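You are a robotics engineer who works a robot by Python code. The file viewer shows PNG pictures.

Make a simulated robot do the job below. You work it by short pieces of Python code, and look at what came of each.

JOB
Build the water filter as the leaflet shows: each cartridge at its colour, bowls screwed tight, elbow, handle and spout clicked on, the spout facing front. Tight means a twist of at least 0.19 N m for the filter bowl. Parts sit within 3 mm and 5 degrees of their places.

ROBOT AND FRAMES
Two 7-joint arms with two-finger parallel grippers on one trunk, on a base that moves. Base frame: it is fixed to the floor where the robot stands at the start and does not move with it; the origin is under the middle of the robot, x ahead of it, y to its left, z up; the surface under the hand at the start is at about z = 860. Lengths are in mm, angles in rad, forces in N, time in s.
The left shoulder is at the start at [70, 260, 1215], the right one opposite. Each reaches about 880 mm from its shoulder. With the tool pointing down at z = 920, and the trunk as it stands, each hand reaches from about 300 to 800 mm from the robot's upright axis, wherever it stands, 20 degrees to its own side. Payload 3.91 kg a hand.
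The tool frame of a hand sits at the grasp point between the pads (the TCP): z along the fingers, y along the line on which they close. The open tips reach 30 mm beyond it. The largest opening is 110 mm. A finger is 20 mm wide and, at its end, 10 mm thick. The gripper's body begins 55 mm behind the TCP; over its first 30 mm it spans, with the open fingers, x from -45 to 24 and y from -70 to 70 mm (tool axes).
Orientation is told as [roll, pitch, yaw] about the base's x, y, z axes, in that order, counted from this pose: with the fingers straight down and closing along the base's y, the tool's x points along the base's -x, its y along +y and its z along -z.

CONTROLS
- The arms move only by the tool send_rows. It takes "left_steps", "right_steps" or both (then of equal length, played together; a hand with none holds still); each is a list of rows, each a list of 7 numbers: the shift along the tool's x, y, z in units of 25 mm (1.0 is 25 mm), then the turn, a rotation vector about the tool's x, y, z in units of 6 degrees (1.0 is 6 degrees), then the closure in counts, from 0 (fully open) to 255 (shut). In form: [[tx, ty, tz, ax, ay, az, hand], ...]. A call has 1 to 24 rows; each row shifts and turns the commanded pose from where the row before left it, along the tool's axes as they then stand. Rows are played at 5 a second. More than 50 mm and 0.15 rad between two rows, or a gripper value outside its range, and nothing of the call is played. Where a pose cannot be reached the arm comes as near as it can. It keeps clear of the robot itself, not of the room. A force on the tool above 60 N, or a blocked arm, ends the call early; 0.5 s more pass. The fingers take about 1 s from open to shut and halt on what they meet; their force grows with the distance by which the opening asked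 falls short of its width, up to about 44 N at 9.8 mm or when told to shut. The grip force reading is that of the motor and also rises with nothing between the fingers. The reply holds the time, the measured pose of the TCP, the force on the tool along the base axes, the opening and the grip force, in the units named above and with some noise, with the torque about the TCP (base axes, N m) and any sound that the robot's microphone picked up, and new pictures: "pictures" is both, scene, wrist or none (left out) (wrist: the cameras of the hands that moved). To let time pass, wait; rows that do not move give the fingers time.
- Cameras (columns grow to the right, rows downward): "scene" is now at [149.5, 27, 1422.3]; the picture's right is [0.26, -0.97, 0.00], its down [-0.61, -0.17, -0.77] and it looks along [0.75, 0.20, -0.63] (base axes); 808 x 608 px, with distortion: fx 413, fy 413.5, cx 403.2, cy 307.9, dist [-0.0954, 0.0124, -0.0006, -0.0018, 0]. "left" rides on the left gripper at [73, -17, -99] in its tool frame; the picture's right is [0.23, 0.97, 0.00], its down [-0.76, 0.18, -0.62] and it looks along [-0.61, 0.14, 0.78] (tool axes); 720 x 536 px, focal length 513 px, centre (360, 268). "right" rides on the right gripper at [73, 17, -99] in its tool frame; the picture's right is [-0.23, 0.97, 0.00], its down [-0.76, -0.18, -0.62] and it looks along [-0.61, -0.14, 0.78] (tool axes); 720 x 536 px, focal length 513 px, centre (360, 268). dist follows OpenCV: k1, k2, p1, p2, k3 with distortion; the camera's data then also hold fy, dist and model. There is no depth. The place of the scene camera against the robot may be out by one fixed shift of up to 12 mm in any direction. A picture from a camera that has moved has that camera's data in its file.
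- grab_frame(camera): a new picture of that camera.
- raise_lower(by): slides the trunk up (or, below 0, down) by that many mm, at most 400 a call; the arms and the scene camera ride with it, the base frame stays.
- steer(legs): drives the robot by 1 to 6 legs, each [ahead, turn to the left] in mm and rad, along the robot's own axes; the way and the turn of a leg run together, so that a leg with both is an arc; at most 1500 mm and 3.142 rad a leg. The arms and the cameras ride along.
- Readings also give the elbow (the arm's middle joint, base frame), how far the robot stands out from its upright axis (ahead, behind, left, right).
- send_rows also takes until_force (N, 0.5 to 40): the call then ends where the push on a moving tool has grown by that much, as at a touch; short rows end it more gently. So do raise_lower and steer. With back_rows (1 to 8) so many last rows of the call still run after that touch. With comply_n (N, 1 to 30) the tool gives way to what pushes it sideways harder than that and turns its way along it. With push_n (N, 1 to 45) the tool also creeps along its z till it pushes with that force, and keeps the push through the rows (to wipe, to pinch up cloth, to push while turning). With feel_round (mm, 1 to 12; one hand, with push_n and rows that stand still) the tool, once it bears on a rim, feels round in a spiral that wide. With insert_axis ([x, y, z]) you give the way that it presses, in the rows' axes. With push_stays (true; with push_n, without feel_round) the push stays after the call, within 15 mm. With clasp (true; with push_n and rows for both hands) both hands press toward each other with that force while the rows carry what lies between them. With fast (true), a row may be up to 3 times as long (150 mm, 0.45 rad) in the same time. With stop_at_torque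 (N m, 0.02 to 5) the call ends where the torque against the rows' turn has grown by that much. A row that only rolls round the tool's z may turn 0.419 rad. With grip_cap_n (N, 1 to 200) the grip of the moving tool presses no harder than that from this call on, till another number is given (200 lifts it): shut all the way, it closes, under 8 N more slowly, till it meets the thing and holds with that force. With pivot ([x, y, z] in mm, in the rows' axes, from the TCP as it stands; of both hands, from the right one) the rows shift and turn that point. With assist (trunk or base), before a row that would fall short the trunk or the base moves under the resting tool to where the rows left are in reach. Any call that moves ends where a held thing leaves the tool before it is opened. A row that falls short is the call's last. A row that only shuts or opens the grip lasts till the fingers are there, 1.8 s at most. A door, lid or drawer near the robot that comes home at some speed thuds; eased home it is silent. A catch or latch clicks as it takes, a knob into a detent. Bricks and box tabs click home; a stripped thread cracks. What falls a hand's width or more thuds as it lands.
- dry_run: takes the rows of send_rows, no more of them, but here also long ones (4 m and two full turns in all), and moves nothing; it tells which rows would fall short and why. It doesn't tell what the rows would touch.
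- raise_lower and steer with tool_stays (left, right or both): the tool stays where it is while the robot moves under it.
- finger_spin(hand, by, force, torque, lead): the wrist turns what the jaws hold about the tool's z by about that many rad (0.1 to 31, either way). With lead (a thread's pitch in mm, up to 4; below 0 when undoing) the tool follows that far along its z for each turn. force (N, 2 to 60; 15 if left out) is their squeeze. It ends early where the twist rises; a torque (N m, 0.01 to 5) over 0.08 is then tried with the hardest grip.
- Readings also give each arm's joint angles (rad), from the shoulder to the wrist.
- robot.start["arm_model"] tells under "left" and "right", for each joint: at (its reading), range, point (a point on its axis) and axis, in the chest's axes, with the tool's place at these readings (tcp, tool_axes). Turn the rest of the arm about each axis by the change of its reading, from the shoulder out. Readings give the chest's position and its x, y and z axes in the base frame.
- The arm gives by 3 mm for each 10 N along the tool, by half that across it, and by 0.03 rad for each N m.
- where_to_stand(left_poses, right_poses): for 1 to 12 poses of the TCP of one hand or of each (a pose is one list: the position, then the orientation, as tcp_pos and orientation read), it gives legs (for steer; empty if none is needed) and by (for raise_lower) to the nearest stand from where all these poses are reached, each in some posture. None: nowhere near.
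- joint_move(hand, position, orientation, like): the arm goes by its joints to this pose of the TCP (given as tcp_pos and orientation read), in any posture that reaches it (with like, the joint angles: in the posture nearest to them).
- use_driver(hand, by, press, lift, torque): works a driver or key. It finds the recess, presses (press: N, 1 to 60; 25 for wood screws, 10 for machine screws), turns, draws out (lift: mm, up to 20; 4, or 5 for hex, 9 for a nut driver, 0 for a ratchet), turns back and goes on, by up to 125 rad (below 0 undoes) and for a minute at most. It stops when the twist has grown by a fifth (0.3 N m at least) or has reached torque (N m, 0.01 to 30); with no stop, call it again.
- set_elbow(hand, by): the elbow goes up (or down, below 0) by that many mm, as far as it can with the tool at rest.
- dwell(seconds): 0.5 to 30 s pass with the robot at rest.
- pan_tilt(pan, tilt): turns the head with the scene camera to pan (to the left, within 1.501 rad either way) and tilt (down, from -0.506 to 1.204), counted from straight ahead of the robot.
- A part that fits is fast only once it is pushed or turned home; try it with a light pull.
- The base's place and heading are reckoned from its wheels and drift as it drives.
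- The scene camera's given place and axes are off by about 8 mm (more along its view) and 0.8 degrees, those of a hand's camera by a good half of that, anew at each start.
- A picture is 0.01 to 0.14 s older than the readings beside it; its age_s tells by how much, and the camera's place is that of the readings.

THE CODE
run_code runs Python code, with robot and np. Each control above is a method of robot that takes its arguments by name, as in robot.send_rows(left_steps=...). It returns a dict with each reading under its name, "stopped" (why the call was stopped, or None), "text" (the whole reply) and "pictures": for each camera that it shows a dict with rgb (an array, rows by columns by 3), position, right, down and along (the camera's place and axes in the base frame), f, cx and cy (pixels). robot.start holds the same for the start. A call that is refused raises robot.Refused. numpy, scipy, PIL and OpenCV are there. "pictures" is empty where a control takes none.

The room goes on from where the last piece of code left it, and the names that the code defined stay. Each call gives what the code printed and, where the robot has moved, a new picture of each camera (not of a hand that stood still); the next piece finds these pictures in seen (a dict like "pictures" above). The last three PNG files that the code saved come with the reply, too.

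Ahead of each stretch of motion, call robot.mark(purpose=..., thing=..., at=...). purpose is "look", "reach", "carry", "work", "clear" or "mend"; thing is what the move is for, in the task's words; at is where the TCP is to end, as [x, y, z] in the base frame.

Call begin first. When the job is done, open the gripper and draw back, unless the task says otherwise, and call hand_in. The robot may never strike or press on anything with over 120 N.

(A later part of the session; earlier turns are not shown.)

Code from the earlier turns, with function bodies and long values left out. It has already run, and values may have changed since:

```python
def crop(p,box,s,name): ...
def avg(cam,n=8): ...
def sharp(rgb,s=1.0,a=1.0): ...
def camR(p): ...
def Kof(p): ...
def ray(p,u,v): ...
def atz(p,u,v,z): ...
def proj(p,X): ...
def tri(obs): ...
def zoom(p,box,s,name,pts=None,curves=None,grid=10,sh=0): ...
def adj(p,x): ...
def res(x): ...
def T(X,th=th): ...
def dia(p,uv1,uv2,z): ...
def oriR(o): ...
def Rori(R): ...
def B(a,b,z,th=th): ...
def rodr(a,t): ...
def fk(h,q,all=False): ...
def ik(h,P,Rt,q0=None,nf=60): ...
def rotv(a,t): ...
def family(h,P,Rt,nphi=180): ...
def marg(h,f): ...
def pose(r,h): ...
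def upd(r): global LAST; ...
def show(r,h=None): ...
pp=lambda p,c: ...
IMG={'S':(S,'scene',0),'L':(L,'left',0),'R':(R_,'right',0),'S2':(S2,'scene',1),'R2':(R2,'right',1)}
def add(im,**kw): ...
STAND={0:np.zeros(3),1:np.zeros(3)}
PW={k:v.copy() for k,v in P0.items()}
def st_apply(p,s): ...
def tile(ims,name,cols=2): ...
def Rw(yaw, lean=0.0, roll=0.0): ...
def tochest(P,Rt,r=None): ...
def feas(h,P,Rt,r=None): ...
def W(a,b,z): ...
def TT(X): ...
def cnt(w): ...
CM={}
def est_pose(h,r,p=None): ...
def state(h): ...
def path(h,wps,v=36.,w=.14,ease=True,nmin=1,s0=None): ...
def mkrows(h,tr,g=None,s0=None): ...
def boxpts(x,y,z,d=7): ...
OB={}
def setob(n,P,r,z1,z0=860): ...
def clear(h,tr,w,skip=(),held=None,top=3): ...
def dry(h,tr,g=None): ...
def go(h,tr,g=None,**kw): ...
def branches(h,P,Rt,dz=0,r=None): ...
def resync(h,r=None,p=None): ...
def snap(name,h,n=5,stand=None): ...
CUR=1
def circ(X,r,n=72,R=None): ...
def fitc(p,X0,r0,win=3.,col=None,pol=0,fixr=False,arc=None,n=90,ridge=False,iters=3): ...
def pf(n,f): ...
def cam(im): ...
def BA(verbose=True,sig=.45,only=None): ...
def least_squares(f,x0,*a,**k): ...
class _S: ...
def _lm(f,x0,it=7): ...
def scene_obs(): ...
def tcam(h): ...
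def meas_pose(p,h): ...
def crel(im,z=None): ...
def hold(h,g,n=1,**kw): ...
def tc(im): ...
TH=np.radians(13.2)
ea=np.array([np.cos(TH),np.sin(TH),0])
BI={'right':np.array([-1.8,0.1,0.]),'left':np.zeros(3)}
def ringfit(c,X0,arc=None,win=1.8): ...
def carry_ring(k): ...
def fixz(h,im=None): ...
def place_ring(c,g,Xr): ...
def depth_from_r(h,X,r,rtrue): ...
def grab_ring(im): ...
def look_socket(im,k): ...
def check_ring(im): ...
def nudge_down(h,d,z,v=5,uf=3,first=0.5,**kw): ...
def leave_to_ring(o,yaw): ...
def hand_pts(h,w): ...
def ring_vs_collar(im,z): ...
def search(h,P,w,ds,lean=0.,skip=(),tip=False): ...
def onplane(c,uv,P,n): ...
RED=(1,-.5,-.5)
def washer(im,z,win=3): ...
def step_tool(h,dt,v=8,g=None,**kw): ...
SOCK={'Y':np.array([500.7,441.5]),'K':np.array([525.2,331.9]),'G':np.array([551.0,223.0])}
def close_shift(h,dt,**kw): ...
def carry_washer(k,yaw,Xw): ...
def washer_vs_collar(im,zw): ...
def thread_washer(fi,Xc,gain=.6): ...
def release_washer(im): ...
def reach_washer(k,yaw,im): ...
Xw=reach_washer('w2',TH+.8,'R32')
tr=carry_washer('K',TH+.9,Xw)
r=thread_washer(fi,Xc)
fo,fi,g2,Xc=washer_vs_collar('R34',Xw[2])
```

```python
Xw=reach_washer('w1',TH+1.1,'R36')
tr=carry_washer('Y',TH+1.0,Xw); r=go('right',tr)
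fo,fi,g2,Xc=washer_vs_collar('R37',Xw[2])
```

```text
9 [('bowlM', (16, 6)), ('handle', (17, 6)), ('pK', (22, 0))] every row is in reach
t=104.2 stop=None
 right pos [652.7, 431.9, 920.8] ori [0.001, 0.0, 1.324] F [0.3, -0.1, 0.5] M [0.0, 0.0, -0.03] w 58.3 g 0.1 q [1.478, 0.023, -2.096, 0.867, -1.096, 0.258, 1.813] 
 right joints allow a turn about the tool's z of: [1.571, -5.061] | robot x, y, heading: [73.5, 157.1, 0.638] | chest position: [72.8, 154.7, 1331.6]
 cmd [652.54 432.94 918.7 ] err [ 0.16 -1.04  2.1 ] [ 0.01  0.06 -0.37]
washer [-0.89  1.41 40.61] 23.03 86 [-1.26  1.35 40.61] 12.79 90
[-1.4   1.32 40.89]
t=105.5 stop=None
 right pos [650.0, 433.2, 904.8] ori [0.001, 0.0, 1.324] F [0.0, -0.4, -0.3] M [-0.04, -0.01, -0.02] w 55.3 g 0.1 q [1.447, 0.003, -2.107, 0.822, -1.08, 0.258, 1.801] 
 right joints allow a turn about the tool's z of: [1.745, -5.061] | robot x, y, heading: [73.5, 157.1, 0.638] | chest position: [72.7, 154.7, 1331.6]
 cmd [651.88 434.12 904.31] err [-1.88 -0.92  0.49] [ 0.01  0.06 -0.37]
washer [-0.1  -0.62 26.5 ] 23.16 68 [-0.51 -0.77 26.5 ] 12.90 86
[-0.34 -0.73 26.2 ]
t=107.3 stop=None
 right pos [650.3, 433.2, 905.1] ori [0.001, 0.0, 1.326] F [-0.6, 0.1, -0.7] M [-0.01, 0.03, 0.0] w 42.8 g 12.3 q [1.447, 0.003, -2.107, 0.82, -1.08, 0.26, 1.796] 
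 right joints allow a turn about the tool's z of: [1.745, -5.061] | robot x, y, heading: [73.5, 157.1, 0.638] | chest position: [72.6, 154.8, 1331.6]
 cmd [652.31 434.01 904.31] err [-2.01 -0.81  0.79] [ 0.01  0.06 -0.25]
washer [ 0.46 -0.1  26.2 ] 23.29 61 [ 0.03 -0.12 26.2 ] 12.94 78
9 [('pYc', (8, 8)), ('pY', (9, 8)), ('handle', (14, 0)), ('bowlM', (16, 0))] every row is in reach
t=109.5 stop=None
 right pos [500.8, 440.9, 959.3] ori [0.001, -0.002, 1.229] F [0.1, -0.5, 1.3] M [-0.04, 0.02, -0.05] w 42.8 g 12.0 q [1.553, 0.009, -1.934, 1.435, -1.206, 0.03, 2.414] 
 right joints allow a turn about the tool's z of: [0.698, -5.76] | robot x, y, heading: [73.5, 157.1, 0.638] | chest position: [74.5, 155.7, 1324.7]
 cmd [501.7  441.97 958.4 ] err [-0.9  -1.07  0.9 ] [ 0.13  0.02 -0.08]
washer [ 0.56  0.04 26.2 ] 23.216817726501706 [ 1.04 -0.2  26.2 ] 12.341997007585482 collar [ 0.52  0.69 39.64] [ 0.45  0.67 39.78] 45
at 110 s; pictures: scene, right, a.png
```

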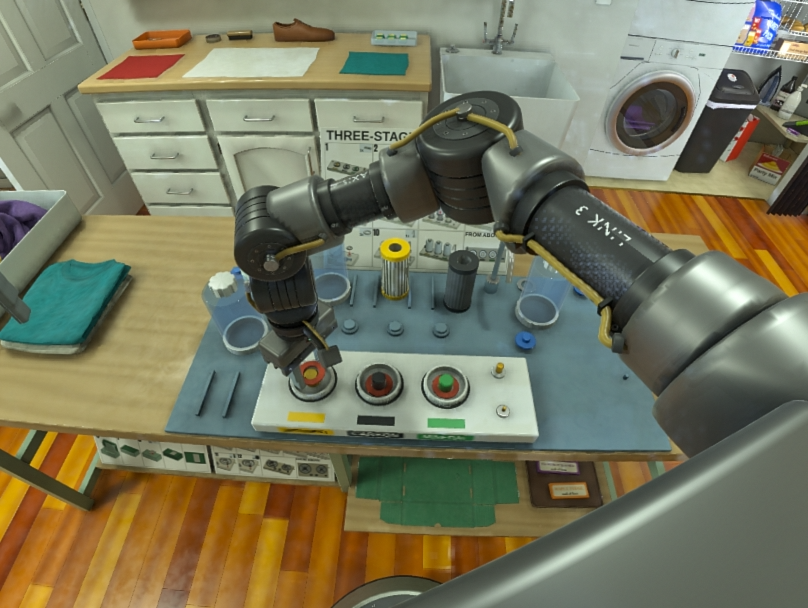

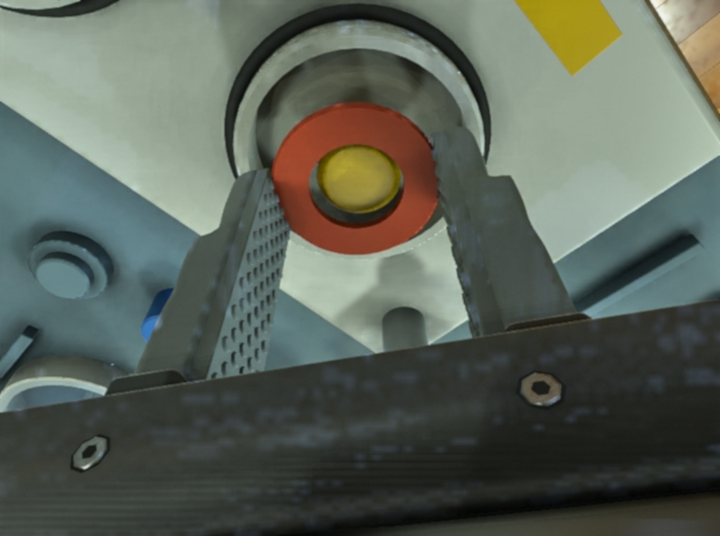

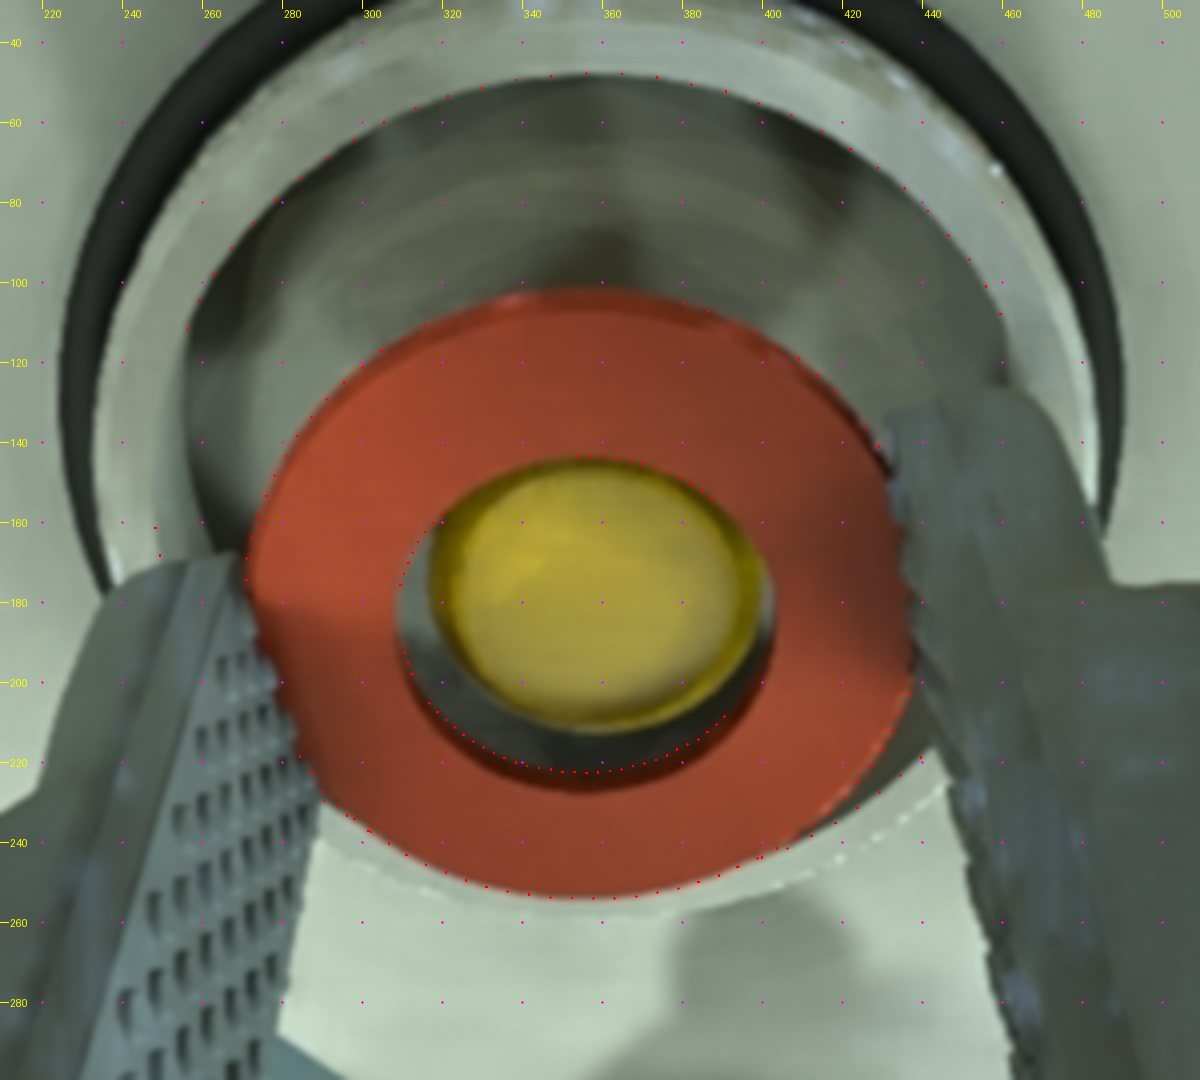

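```python
fi['X']=Xw.copy()
r=thread_washer(fi,Xc,gain=.5)
fo,fi,g2,Xc=washer_vs_collar('R38',Xw[2])
if not r['stopped'] and Xc[2]<32.3 and np.linalg.norm((Xc-Xw)[:2])<1.6: release_washer('R39')
```

```text
t=110.7 stop=None
 right pos [500.0, 442.1, 951.3] ori [0.001, -0.002, 1.229] F [-0.1, 0.6, 0.2] M [-0.01, -0.01, 0.0] w 42.8 g 12.0 q [1.538, 0.003, -1.941, 1.417, -1.197, 0.021, 2.405] 
 right joints allow a turn about the tool's z of: [0.698, -5.76] | robot x, y, heading: [73.5, 157.1, 0.638] | chest position: [74.2, 155.7, 1324.7]
 cmd [501.26 441.9  949.62] err [-1.26  0.2   1.68] [ 0.13  0.02 -0.08]
washer [ 0.4  -0.15 26.2 ] 23.355068965858923 [ 0.28  0.   26.2 ] 12.821712906083892 collar [ 0.56 -0.4  31.16] [ 0.58 -0.39 31.12] 61
t=111.2 stop=None
 right pos [498.8, 442.4, 950.2] ori [0.002, -0.001, 1.228] F [-0.1, -0.6, -0.3] M [0.01, 0.05, 0.01] w 58.1 g 0.0 q [1.536, 0.003, -1.941, 1.419, -1.197, 0.021, 2.407] 
 right joints allow a turn about the tool's z of: [0.698, -5.76] | robot x, y, heading: [73.5, 157.1, 0.638] | chest position: [74.1, 155.6, 1324.7]
 cmd [501.26 441.9  949.62] err [-2.46  0.5   0.58] [ 0.09  0.09 -0.14]
[ 0.3  -1.01 30.77] washer [ 0.39 -0.11 43.27] 23.034366348846927 55 [ 0.05 -0.2  43.97]
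at 111 s; pictures: scene, right, a.png
```

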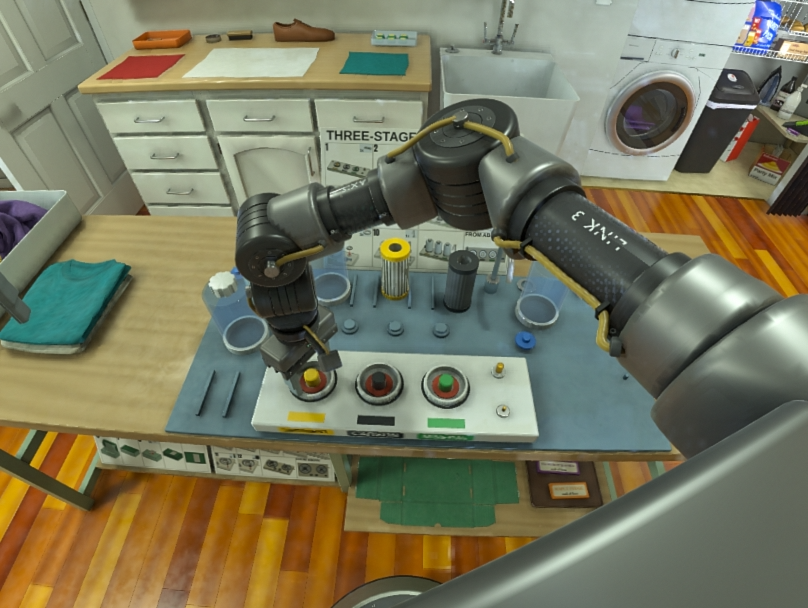

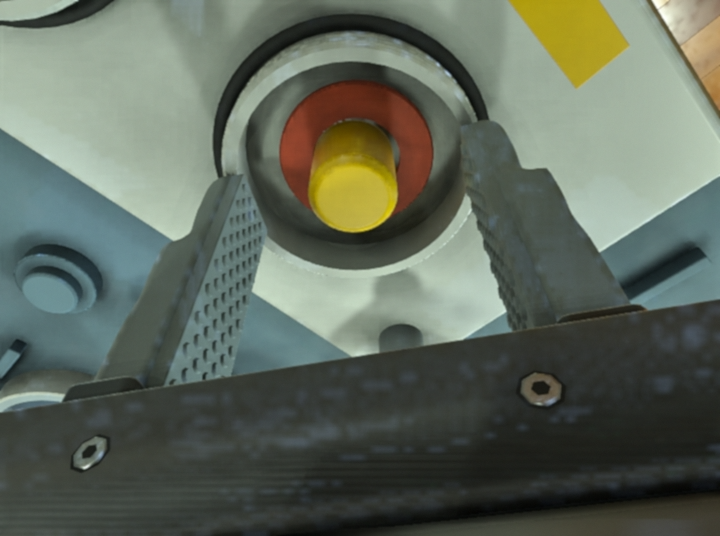

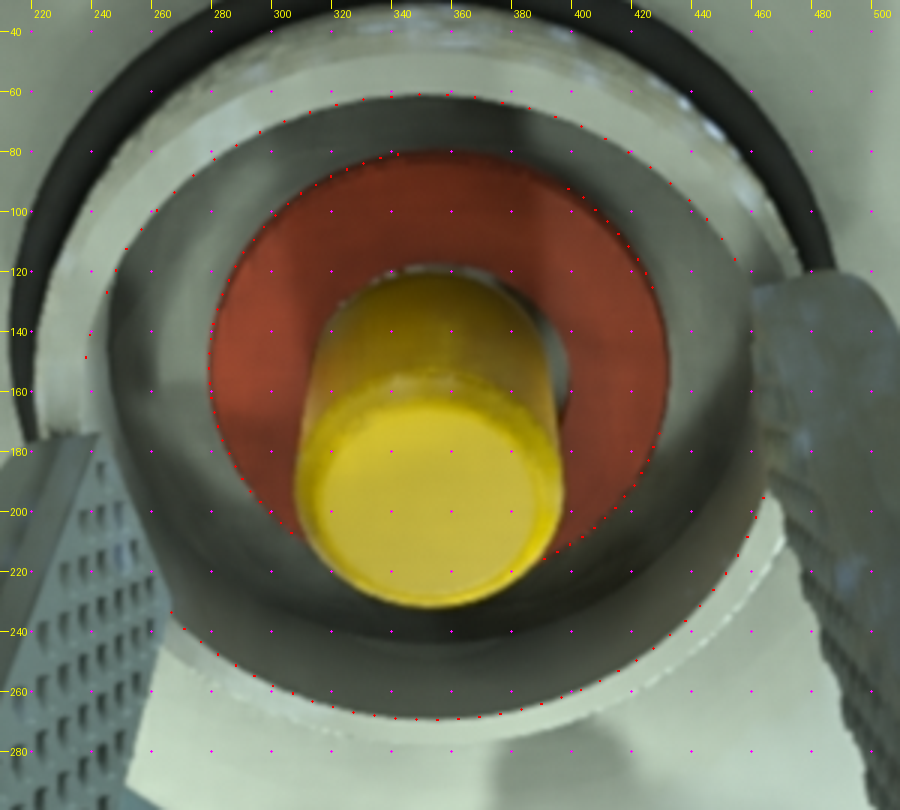

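```python
tile([zoom(cam('S'),(410,130,450,170),8,None),zoom(cam('S2'),(515,60,555,100),8,None),zoom(cam('S4'),(505,115,545,155),8,None),zoom(cam('S4'),(300,110,340,150),8,None),zoom(cam('S4'),(495,255,535,295),8,None),zoom(cam('S'),(410,260,450,300),8,None)],'a.png',cols=3)
```

```text
at 111 s; pictures: a.png
```

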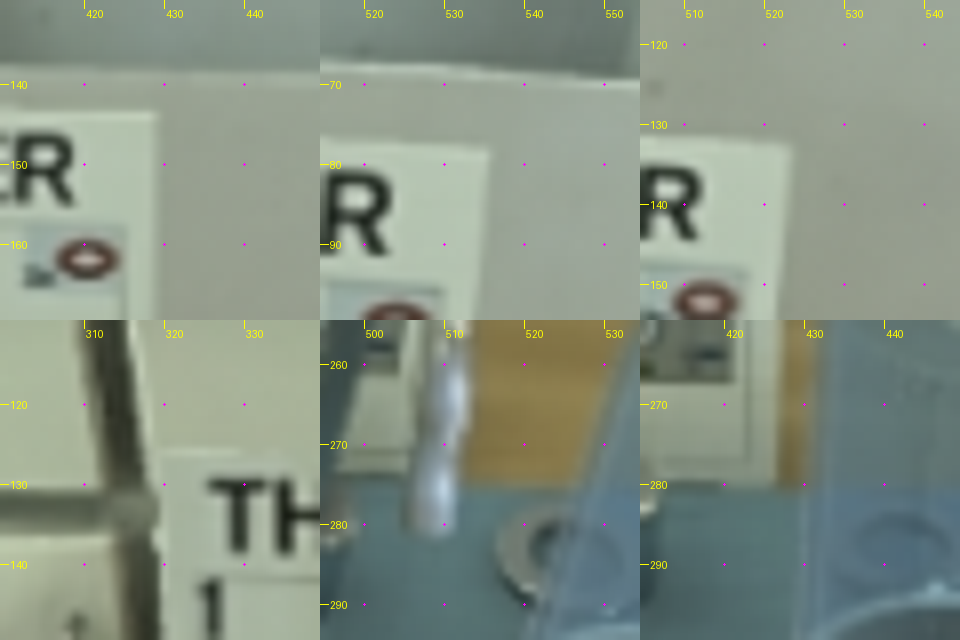

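```python
X,e=tri([(cam('S'),429.1,143.4),(cam('S2'),535.6,77.8),(cam('S4'),523.6,132.6)]); print(TT(X),e, TT(atz(cam('S4'),319.8,125.3,X[2])), TT(atz(cam('S'),426.5,280,868)))
LT=TT(X); LB=TT(atz(cam('S'),426.5,280,868))
def clear(h,tr,w,skip=(),held=None,top=3):
    hp=hand_pts(h,w)
    if held is not None: hp=np.vstack([hp,held])
    out={}
    n_=np.array([LT[2]-LB[2],-(LT[0]-LB[0])]); n_/=np.linalg.norm(n_)
    for i,s in enumerate(tr):
        X=s[:3]+hp@Rw(s[3],s[4]).T
        X=X@rodr([0,0,1],STAND[CUR][2]).T+[STAND[CUR][0],STAND[CUR][1],0]
        for n,(x,y,r,z0,z1) in OB.items():
            if n in skip: continue
            dr=np.hypot(X[:,0]-x,X[:,1]-y)-r; dz=X[:,2]-z1
            d=np.where((dr<0)&(dz<0),np.maximum(dr,dz),np.hypot(np.maximum(dr,0),np.maximum(dz,0))).min()
            if d<out.get(n,(1e9,))[0]: out[n]=(round(float(d)),i)
        a=X[:,0]*np.cos(TH)+X[:,1]*np.sin(TH); b=-X[:,0]*np.sin(TH)+X[:,1]*np.cos(TH)
        dp=-((a-LB[0])*n_[0]+(X[:,2]-LB[2])*n_[1])
        d=np.sqrt(np.maximum(dp,0)**2+np.maximum(X[:,2]-LT[2],0)**2+np.maximum(np.abs(b-140)-210,0)**2).min()
        if d<out.get('leaflet',(1e9,))[0]: out['leaflet']=(round(float(d)),i)
    return sorted(out.items(),key=lambda kv:kv[1][0])[:top]
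for k in('cy','ck'):
    print(k); search('right',[*PW[k][:2],998],72,[.2,.5,.8,1.0,1.2,1.5],skip=(k,))
for k in 'YK': print(k); search('right',[*PW['c'+k][:2],1036],72,[.7,.8,.9,1.1])
zoom(cam('S21'),(370,225,500,320),9,'a.png',sh=.7,grid=0)
```

```text
[1051.42  -66.01 1126.08] [array([-0. , -0.2]), array([0.2, 0.3]), array([-0.1, -0.1])] [1054.72  352.47 1126.08] [900.81 -65.6  868.  ]
cy
  d 0.2 [('bowlM', 45), ('ck', 57)] (np.float64(0.3), array([ 1.6,  0.1, -2.3,  0.6, -1.2,  0.6,  2.4]))
  d 0.5 [('bowlM', 47), ('bowlMk', 56)] (np.float64(0.3), array([ 1.6,  0.1, -2.3,  0.6, -1.2,  0.6,  2.1]))
  d 0.8 [('bowlM', 56), ('bowlMk', 63)] (np.float64(0.3), array([ 1.6,  0.1, -2.3,  0.6, -1.2,  0.6,  1.8]))
  d 1.0 [('bowlM', 64), ('leaflet', 68)] (np.float64(0.3), array([ 1.6,  0.1, -2.3,  0.6, -1.2,  0.6,  1.6]))
  d 1.2 [('bowlM', 66), ('leaflet', 66)] (np.float64(0.3), array([ 1.6,  0.1, -2.3,  0.6, -1.2,  0.6,  1.4]))
  d 1.5 [('leaflet', 66), ('bowlM', 70)] (np.float64(0.3), array([ 1.6,  0.1, -2.3,  0.6, -1.2,  0.6,  1.1]))
ck
  d 0.2 [('spout3', 5), ('spout4', 7)] (np.float64(0.36), array([ 1.7,  0.5, -2.2,  1.3, -1.1,  0.3,  2.5]))
  d 0.5 [('spout3', 8), ('spout2', 9)] (np.float64(0.36), array([ 1.7,  0.5, -2.2,  1.3, -1.1,  0.3,  2.2]))
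  d 0.8 [('spout2', 15), ('spout1', 18)] (np.float64(0.36), array([ 1.7,  0.5, -2.2,  1.2, -1.1,  0.3,  1.9]))
  d 1.0 [('spout1', 23), ('spout2', 25)] (np.float64(0.36), array([ 1.7,  0.5, -2.2,  1.2, -1.1,  0.3,  1.7]))
  d 1.2 [('spout1', 32), ('spout4', 33)] (np.float64(0.36), array([ 1.7,  0.5, -2.2,  1.2, -1.1,  0.3,  1.5]))
  d 1.5 [('spout3', 32), ('spout4', 33)] (np.float64(0.36), array([ 1.7,  0.5, -2.2,  1.3, -1.1,  0.3,  1.2]))
Y
  d 0.7 [('pY', 81), ('pYc', 86)] (np.float64(0.2), array([ 1.7,  0. , -1.9,  1.5, -1.2,  0.2,  2.8]))
  d 0.8 [('pY', 81), ('pYc', 86)] (np.float64(0.28), array([ 1.8,  0. , -2. ,  1.6, -1.2,  0.2,  2.7]))
  d 0.9 [('pY', 81), ('pYc', 86)] (np.float64(0.35), array([ 1.8, -0. , -2. ,  1.6, -1.1,  0.2,  2.7]))
  d 1.1 [('pY', 81), ('pYc', 86)] (np.float64(0.39), array([ 1.8, -0. , -2.1,  1.6, -1. ,  0.3,  2.5]))
K
  d 0.7 [('pK', 81), ('pKc', 86)] (np.float64(0.13), array([ 1.7,  0.3, -1.9,  1.9, -1.2,  0. ,  2.9]))
  d 0.8 [('pK', 81), ('pKc', 86)] (np.float64(0.22), array([ 1.7,  0.3, -1.9,  1.9, -1.3,  0. ,  2.8]))
  d 0.9 [('pK', 81), ('pKc', 86)] (np.float64(0.3), array([ 1.8,  0.3, -2. ,  1.9, -1.1,  0.1,  2.7]))
  d 1.1 [('pK', 81), ('pKc', 86)] (np.float64(0.42), array([ 1.9,  0.2, -2.1,  2. , -1. ,  0.1,  2.5]))
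at 111 s; pictures: a.png
```

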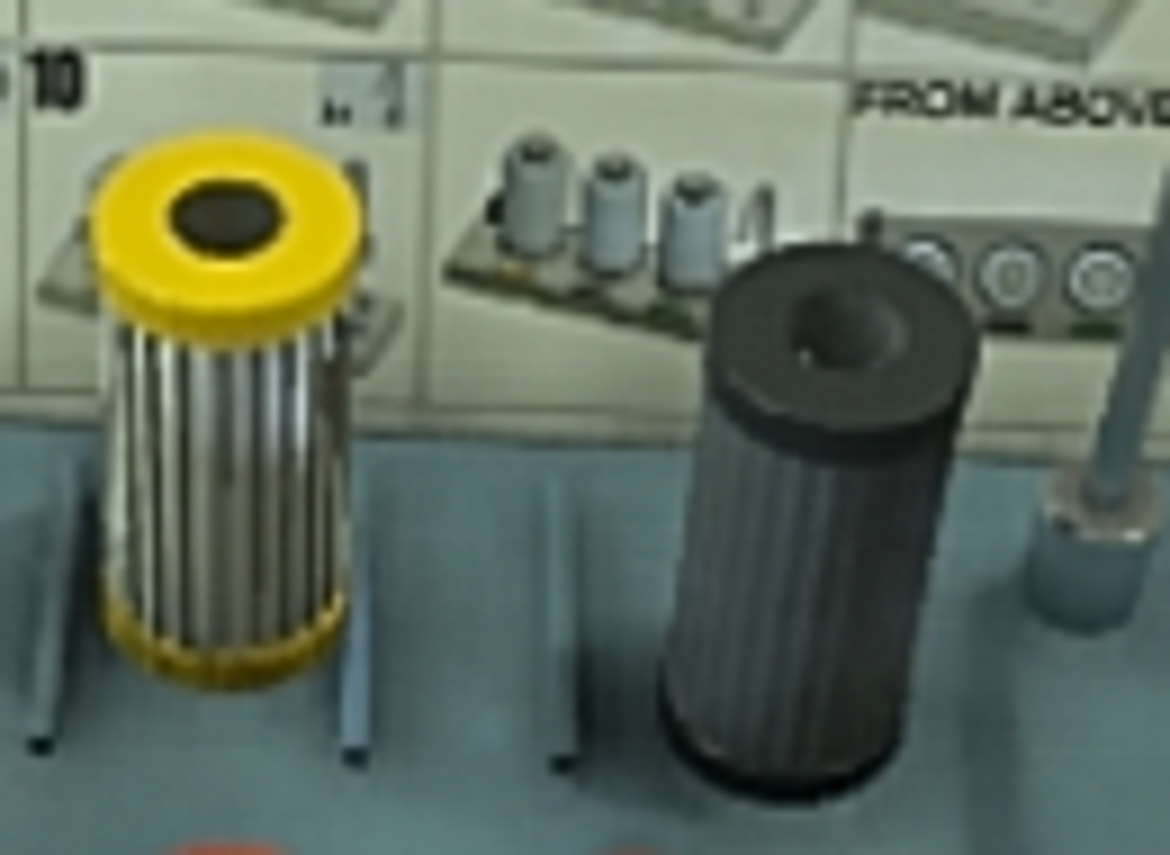

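```python
def reach_cart(h,k,yaw,wps,im,z=1032):
    Hv=np.array([*PW[k][:2],z])-BI[h]
    tr=path(h,wps+[(Hv,yaw)],v=32)
    g=np.linspace(CM[h]['g'],cnt(76),len(tr))
    cl=clear(h,tr[2:],76,top=3); d=dry(h,tr); print(len(tr),cl,d); assert cl[0][1][0]>5 and d.startswith('every')
    robot.mark(purpose="reach",thing={'cy':'yellow','ck':'black','cg':'green'}[k]+" cartridge",at=[float(Hv[0]),float(Hv[1]),998])
    r=go(h,tr,g); snap(im,h); return r
def cart_top(im,z,win=3):
    t=tc(im); fi=fitc(t,[0,0,z],12.5,win=win+1); fo=fitc(t,fi['X'],27.5,win=2,arc=[(100,260)])
    print('cart bore',fi['X'],'%.2f'%fi['r'],fi['inl'],'rim',fo['X'],'%.2f'%fo['r'],fo['inl'])
    zoom(t,(170,0,550,350),3,'a.png',curves=[fo['E'],fi['E']],grid=20); return fi,fo
c0=CM['right']['P'].copy()
r=reach_cart('right','cy',TH+1.1,[(c0+[0,0,25]+4*ea,),(W(690,255,1035),),(W(790,203,1046),)],'R40')
c=crel('R40'); print(c['tcp']); fi,fo=cart_top('R40',c['tcp'][2]-992.5)
```

```text
12 [('cy', (12, 8)), ('pY', (47, 0)), ('pYc', (56, 0))] every row is in reach
t=114.6 stop=None
 right pos [770.8, 375.7, 1031.6] ori [-0.002, -0.001, 1.328] F [-0.3, -1.1, -0.7] M [-0.04, 0.0, 0.0] w 76.1 g 0.1 q [1.672, 0.101, -2.292, 0.677, -1.159, 0.604, 1.55] 
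 right joints allow a turn about the tool's z of: [1.745, -4.712] | robot x, y, heading: [73.5, 157.1, 0.638] | chest position: [74.1, 155.8, 1324.9]
 cmd [ 772.83  374.22 1030.7 ] err [-2.03  1.48  0.9 ] [ 0.03 -0.12 -0.14]
[ 772.83  374.22 1031.03]
cart bore [ 0.83 -0.7  38.53] 12.80 90 rim [ 0.99 -0.47 38.53] 28.43 36
at 115 s; pictures: scene, right, a.png
```

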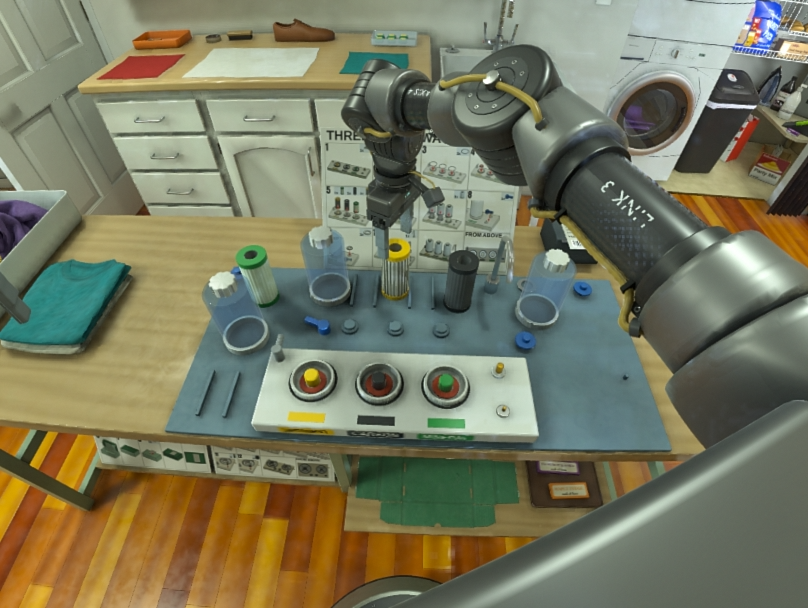

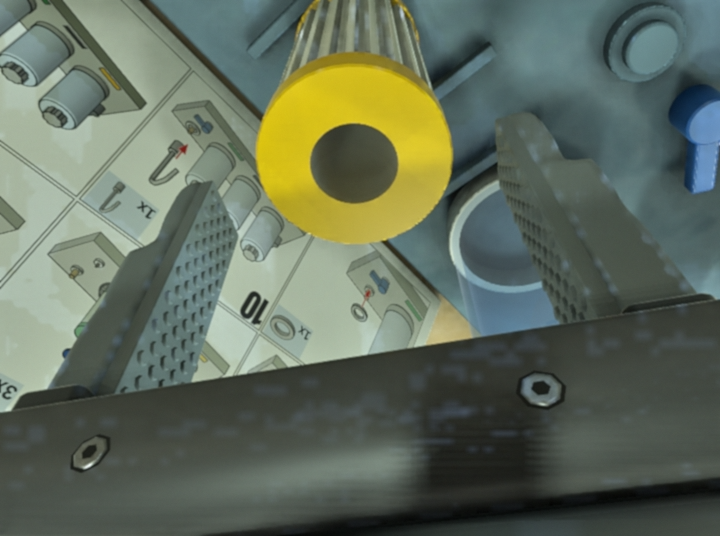

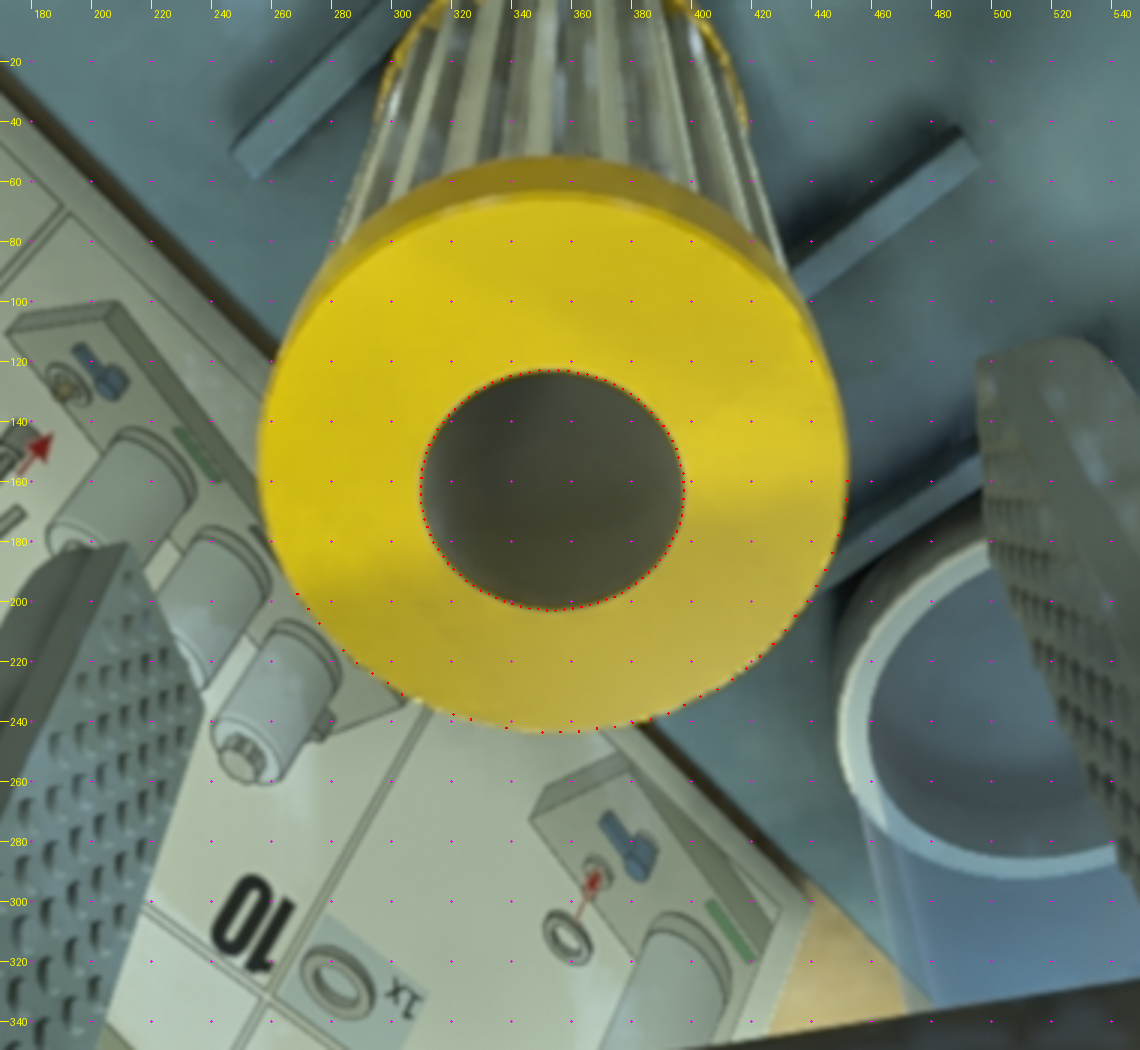

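```python
def grab_cart(h,fi,im):
    X=fi['X']; r=step_tool(h,[X[0]*.8,X[1]*.8,X[2]-8],v=14,g=cnt(68))
    snap('tmp',h,3); fi,fo=cart_top('tmp',8); X=depth_from_r(h,fi['X'],fi['r'],12.8); print(X)
    assert fi['inl']>60 and np.abs(X[:2]).max()<3.5 and 4<X[2]<12
    r=close_shift(h,[X[0]*.4,X[1]*.6,0],grip_cap_n=25); assert 52<r[h+'_width']<59
    snap(im,h,4); fi,fo=cart_top(im,8); X=depth_from_r(h,fi['X'],fi['r'],12.8)
    P,Rt=meas_pose(IMG[im][0],h); print(X,P,P+Rt@X); 
    return X,Rt.T@np.array([0,0,-1.]),(P+Rt@X)[2]-868.3
Xt,axv,Hc=grab_cart('right',fi,'R41'); print(axv,Hc)
```

```text
t=116.1 stop=None
 right pos [771.6, 373.9, 1001.7] ori [0.0, 0.0, 1.328] F [0.2, 0.5, 0.3] M [0.0, 0.01, -0.01] w 67.8 g 0.0 q [1.614, 0.091, -2.299, 0.635, -1.124, 0.592, 1.548] 
 right joints allow a turn about the tool's z of: [1.745, -4.712] | robot x, y, heading: [73.5, 157.1, 0.638] | chest position: [74.2, 155.5, 1324.9]
 cmd [ 773.22  373.45 1000.17] err [-1.62  0.45  1.53] [ 0.    0.   -0.14]
cart bore [ 0.25 -0.17  8.  ] 12.67 90 rim [0.42 0.1  8.  ] 28.03 41
[-0.43 -0.34  9.05]
t=117.3 stop=None
 right pos [771.9, 373.9, 1001.4] ori [0.0, 0.0, 1.328] F [-0.4, -0.9, -0.3] M [-0.03, 0.01, 0.04] w 55.8 g 21.6 q [1.613, 0.086, -2.306, 0.627, -1.122, 0.6, 1.546] 
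 right joints allow a turn about the tool's z of: [1.745, -4.712] | robot x, y, heading: [73.5, 157.1, 0.638] | chest position: [74.2, 155.4, 1324.9]
 cmd [ 773.46  373.57 1000.17] err [-1.56  0.33  1.23] [ 0.    0.   -0.14]
cart bore [0.1  0.33 8.  ] 12.72 90 rim [0.36 0.55 8.  ] 28.17 33
[-0.35  0.22  8.69] [ 772.69  373.54 1001.09] [772.56 373.93 992.4 ]
[-0. -0.  1.] 124.09591446548723
at 117 s; pictures: scene, right, a.png
```

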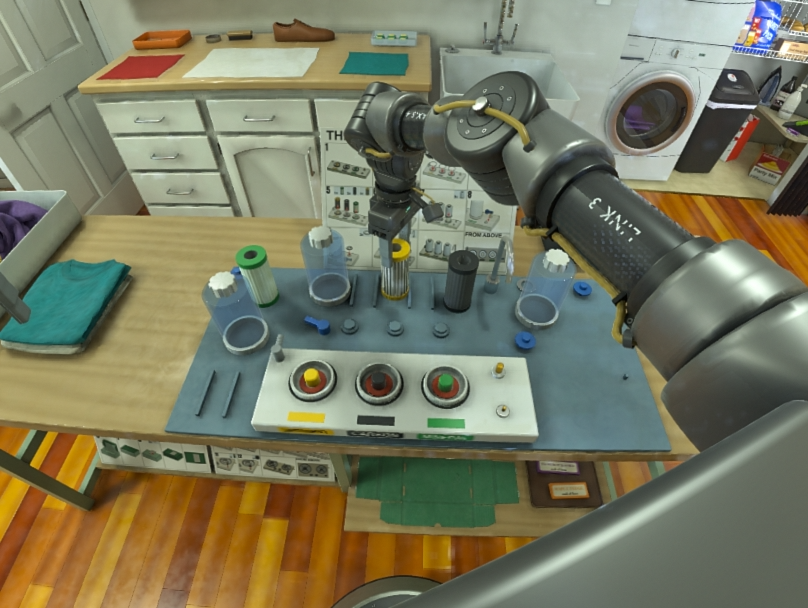

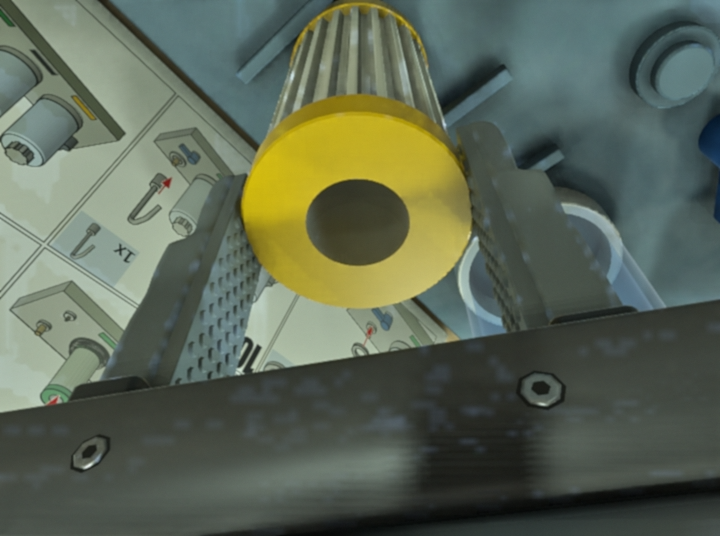

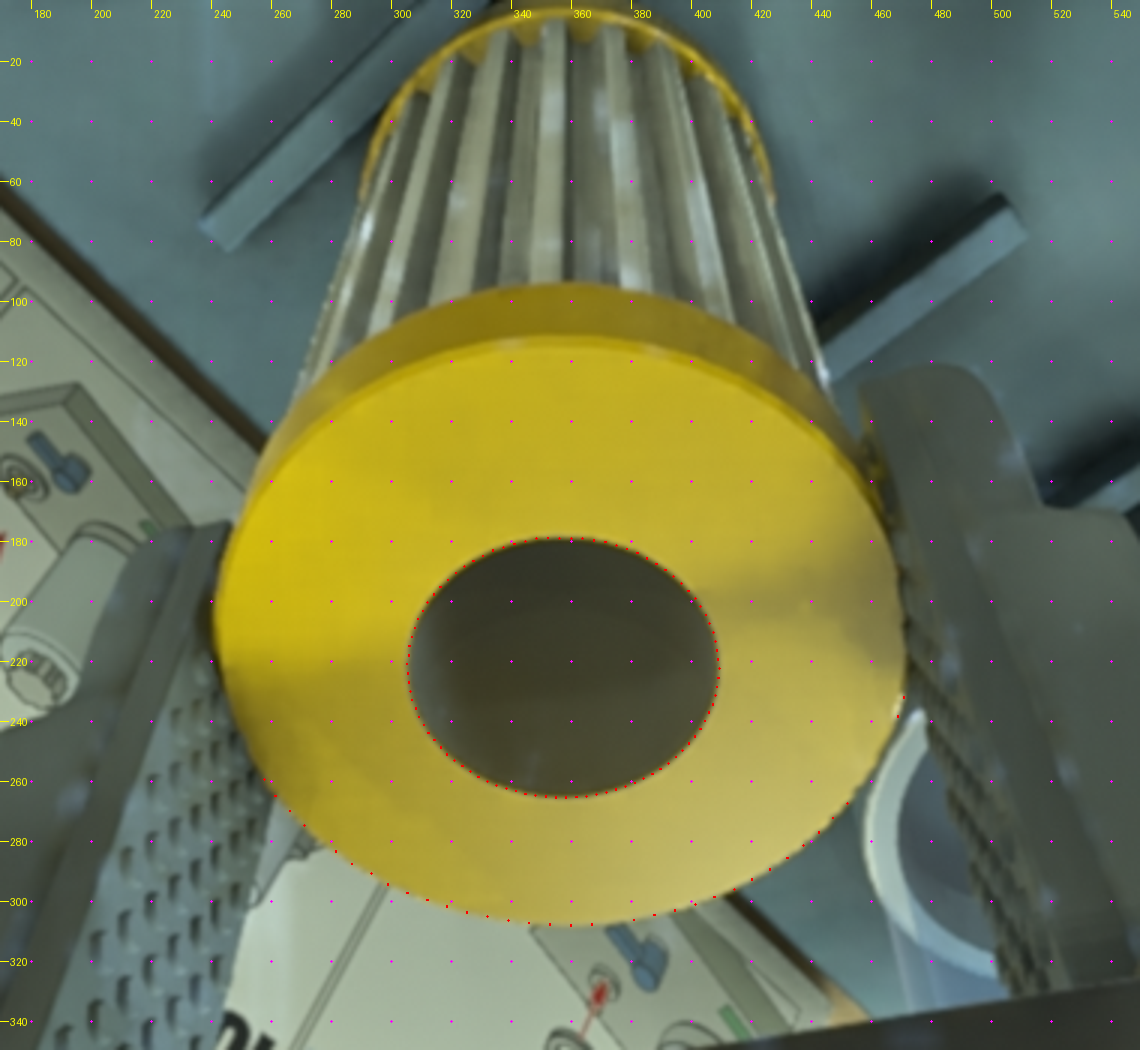

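```python
def cyl_pts(r,z0,z1,n=24): return np.vstack([circ([0,0,z],r,n) for z in np.linspace(z0,z1,8)])
def carry_cart(h,name,k,yaw,Xt,axv,Hc,mid):
    c0=CM[h]['P'].copy(); Xb=Xt+axv*Hc; OB.pop(name,None)
    Hv=np.array([*SOCK[k],932.5])-Rw(yaw)@Xb-BI[h]
    robot.mark(purpose="carry",thing={'cy':'yellow','ck':'black','cg':'green'}[name]+" cartridge",at=[float(Hv[0]),float(Hv[1]),float(Hv[2]-25)])
    u=Hv-c0; u[2]=0; u/=np.linalg.norm(u)
    tr=path(h,[(c0+[0,0,22],)]+mid+[(Hv-u*35+[0,0,16],yaw),(Hv+[0,0,7],),(Hv,)],v=30)
    cl=clear(h,tr[:-2],56,held=cyl_pts(28.5,Xt[2],Xb[2]),top=4); d=dry(h,tr); print(len(tr),cl,d); assert d.startswith('every') and cl[0][1][0]>3
    return tr,Xb
tr,Xb=carry_cart('right','cy','Y',TH+1.1,Xt,axv,Hc,[(W(750,232,1070),)])
r=go('right',tr)
def cart_vs_socket(h,im,k,Xb):
    p=snap(im,h); t=tc(im); P,Rt=meas_pose(p,h); Xc0=Rt.T@(np.array([*SOCK[k],919.5])-P)
    g2=fitc(t,Xc0,32.25,win=2.5,pol=1,fixr=True,arc=[(25,105),(255,335)],n=180)
    fb=fitc(t,Xb-[0,0,1],28.4,win=2,fixr=True,arc=[(-75,75)],n=180)
    print('by readings: socket',Xc0,'bottom',Xb,'| picture: socket',g2['X'],g2['inl'],'bottom',fb['X'],fb['inl'])
    zoom(t,(230,0,490,170),5,'a.png',curves=[g2['E'],fb['E']],grid=20); return Xc0,g2['X'],fb['X']
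Xc0,Xc,Xbm=cart_vs_socket('right','R42','Y',Xb)
```

```text
13 [('pY', (17, 10)), ('pYc', (26, 10)), ('leaflet', (35, 0)), ('elbow', (44, 10))] every row is in reach
t=120.6 stop=None
 right pos [502.4, 439.0, 1065.6] ori [0.0, 0.0, 1.326] F [0.2, 0.0, -0.7] M [-0.03, -0.01, -0.01] w 55.7 g 21.1 q [1.798, 0.03, -1.916, 1.566, -1.232, 0.229, 2.417] 
 right joints allow a turn about the tool's z of: [0.524, -5.76] | robot x, y, heading: [73.5, 157.1, 0.638] | chest position: [73.2, 154.0, 1323.5]
 cmd [ 501.92  441.49 1063.99] err [ 0.48 -2.49  1.61] [ 0.    0.   -0.25]
by readings: socket [ -1.82   2.46 145.87] bottom [ -0.37   0.22 132.79] | picture: socket [ -1.24   1.96 145.87] 39 bottom [ -0.59   0.11 131.79] 35
at 121 s; pictures: scene, right, a.png
```

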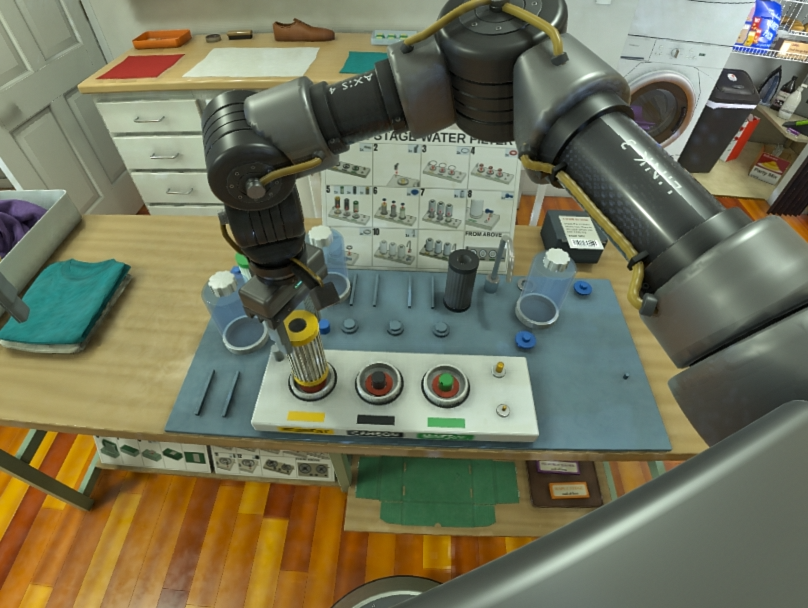

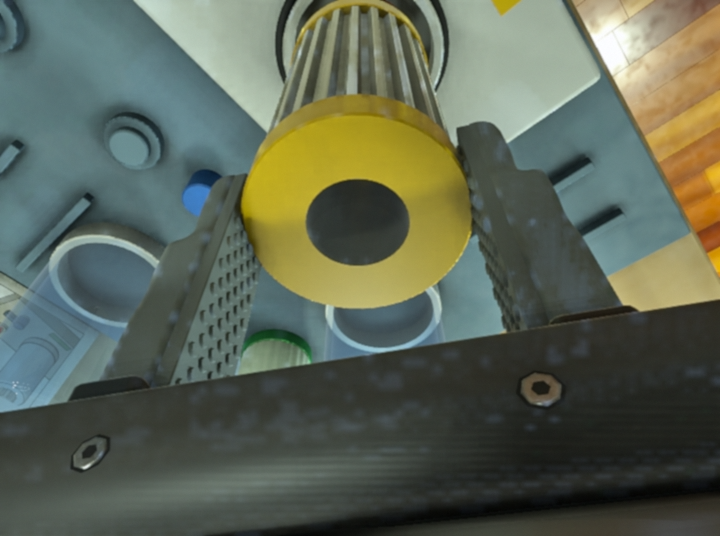

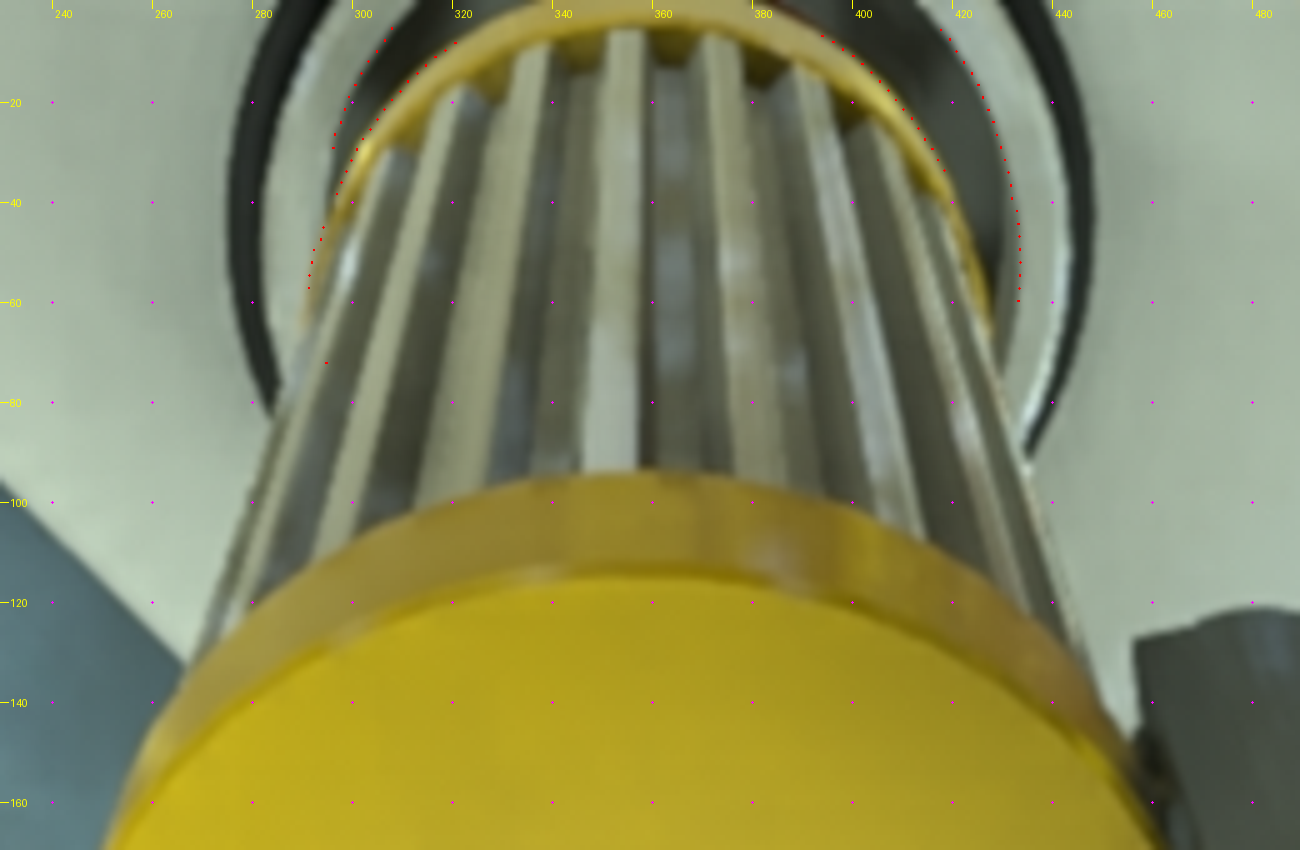

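```python
def seat_cart(h,Xc0,Xc,Xbm,Xb,gain=.6,uf=6):
    d=Rw(CM[h]['yaw'])@(((Xc-Xbm)*.7+(Xc0-Xb)*.3)*[1,1,0])*gain; print(d)
    r=nudge_down(h,d,CM[h]['P'][2]-(Xc0[2]+12.5-Xb[2])-3,v=4,uf=uf,first=-1)
    P,_=est_pose(h,r); print('bottom z',P[2]-Xb[2]); return r
r=seat_cart('right',Xc0,Xc,Xbm,Xb)
```

```text
[-1.02  0.8   0.  ]
t=122.9 stop=stopped in row 8 (right hand): the force on the tool changed by as much as was asked; the commanded pose now lies on the row's line, as far along as the tool got
 right pos [500.4, 441.0, 1040.0] ori [0.0, 0.003, 1.325] F [-0.3, -0.5, -0.6] M [-0.09, -0.02, -0.01] w 55.7 g 21.6 q [1.749, 0.016, -1.936, 1.543, -1.215, 0.19, 2.409] 
 right joints allow a turn about the tool's z of: [0.698, -5.76] | robot x, y, heading: [73.5, 157.1, 0.638] | chest position: [73.5, 154.0, 1323.4] | stopped in row 8 (right hand): the force on the tool changed by as much as was asked; the commanded pose now lies on the row's line, as far along as the tool got
 cmd [ 500.9   442.29 1035.4 ] err [-0.5  -1.29  4.6 ] [-0.17  0.04 -0.31]
z now 1038.4559989075688
bottom z 906.9679818732163
at 123 s; pictures: scene, right
```

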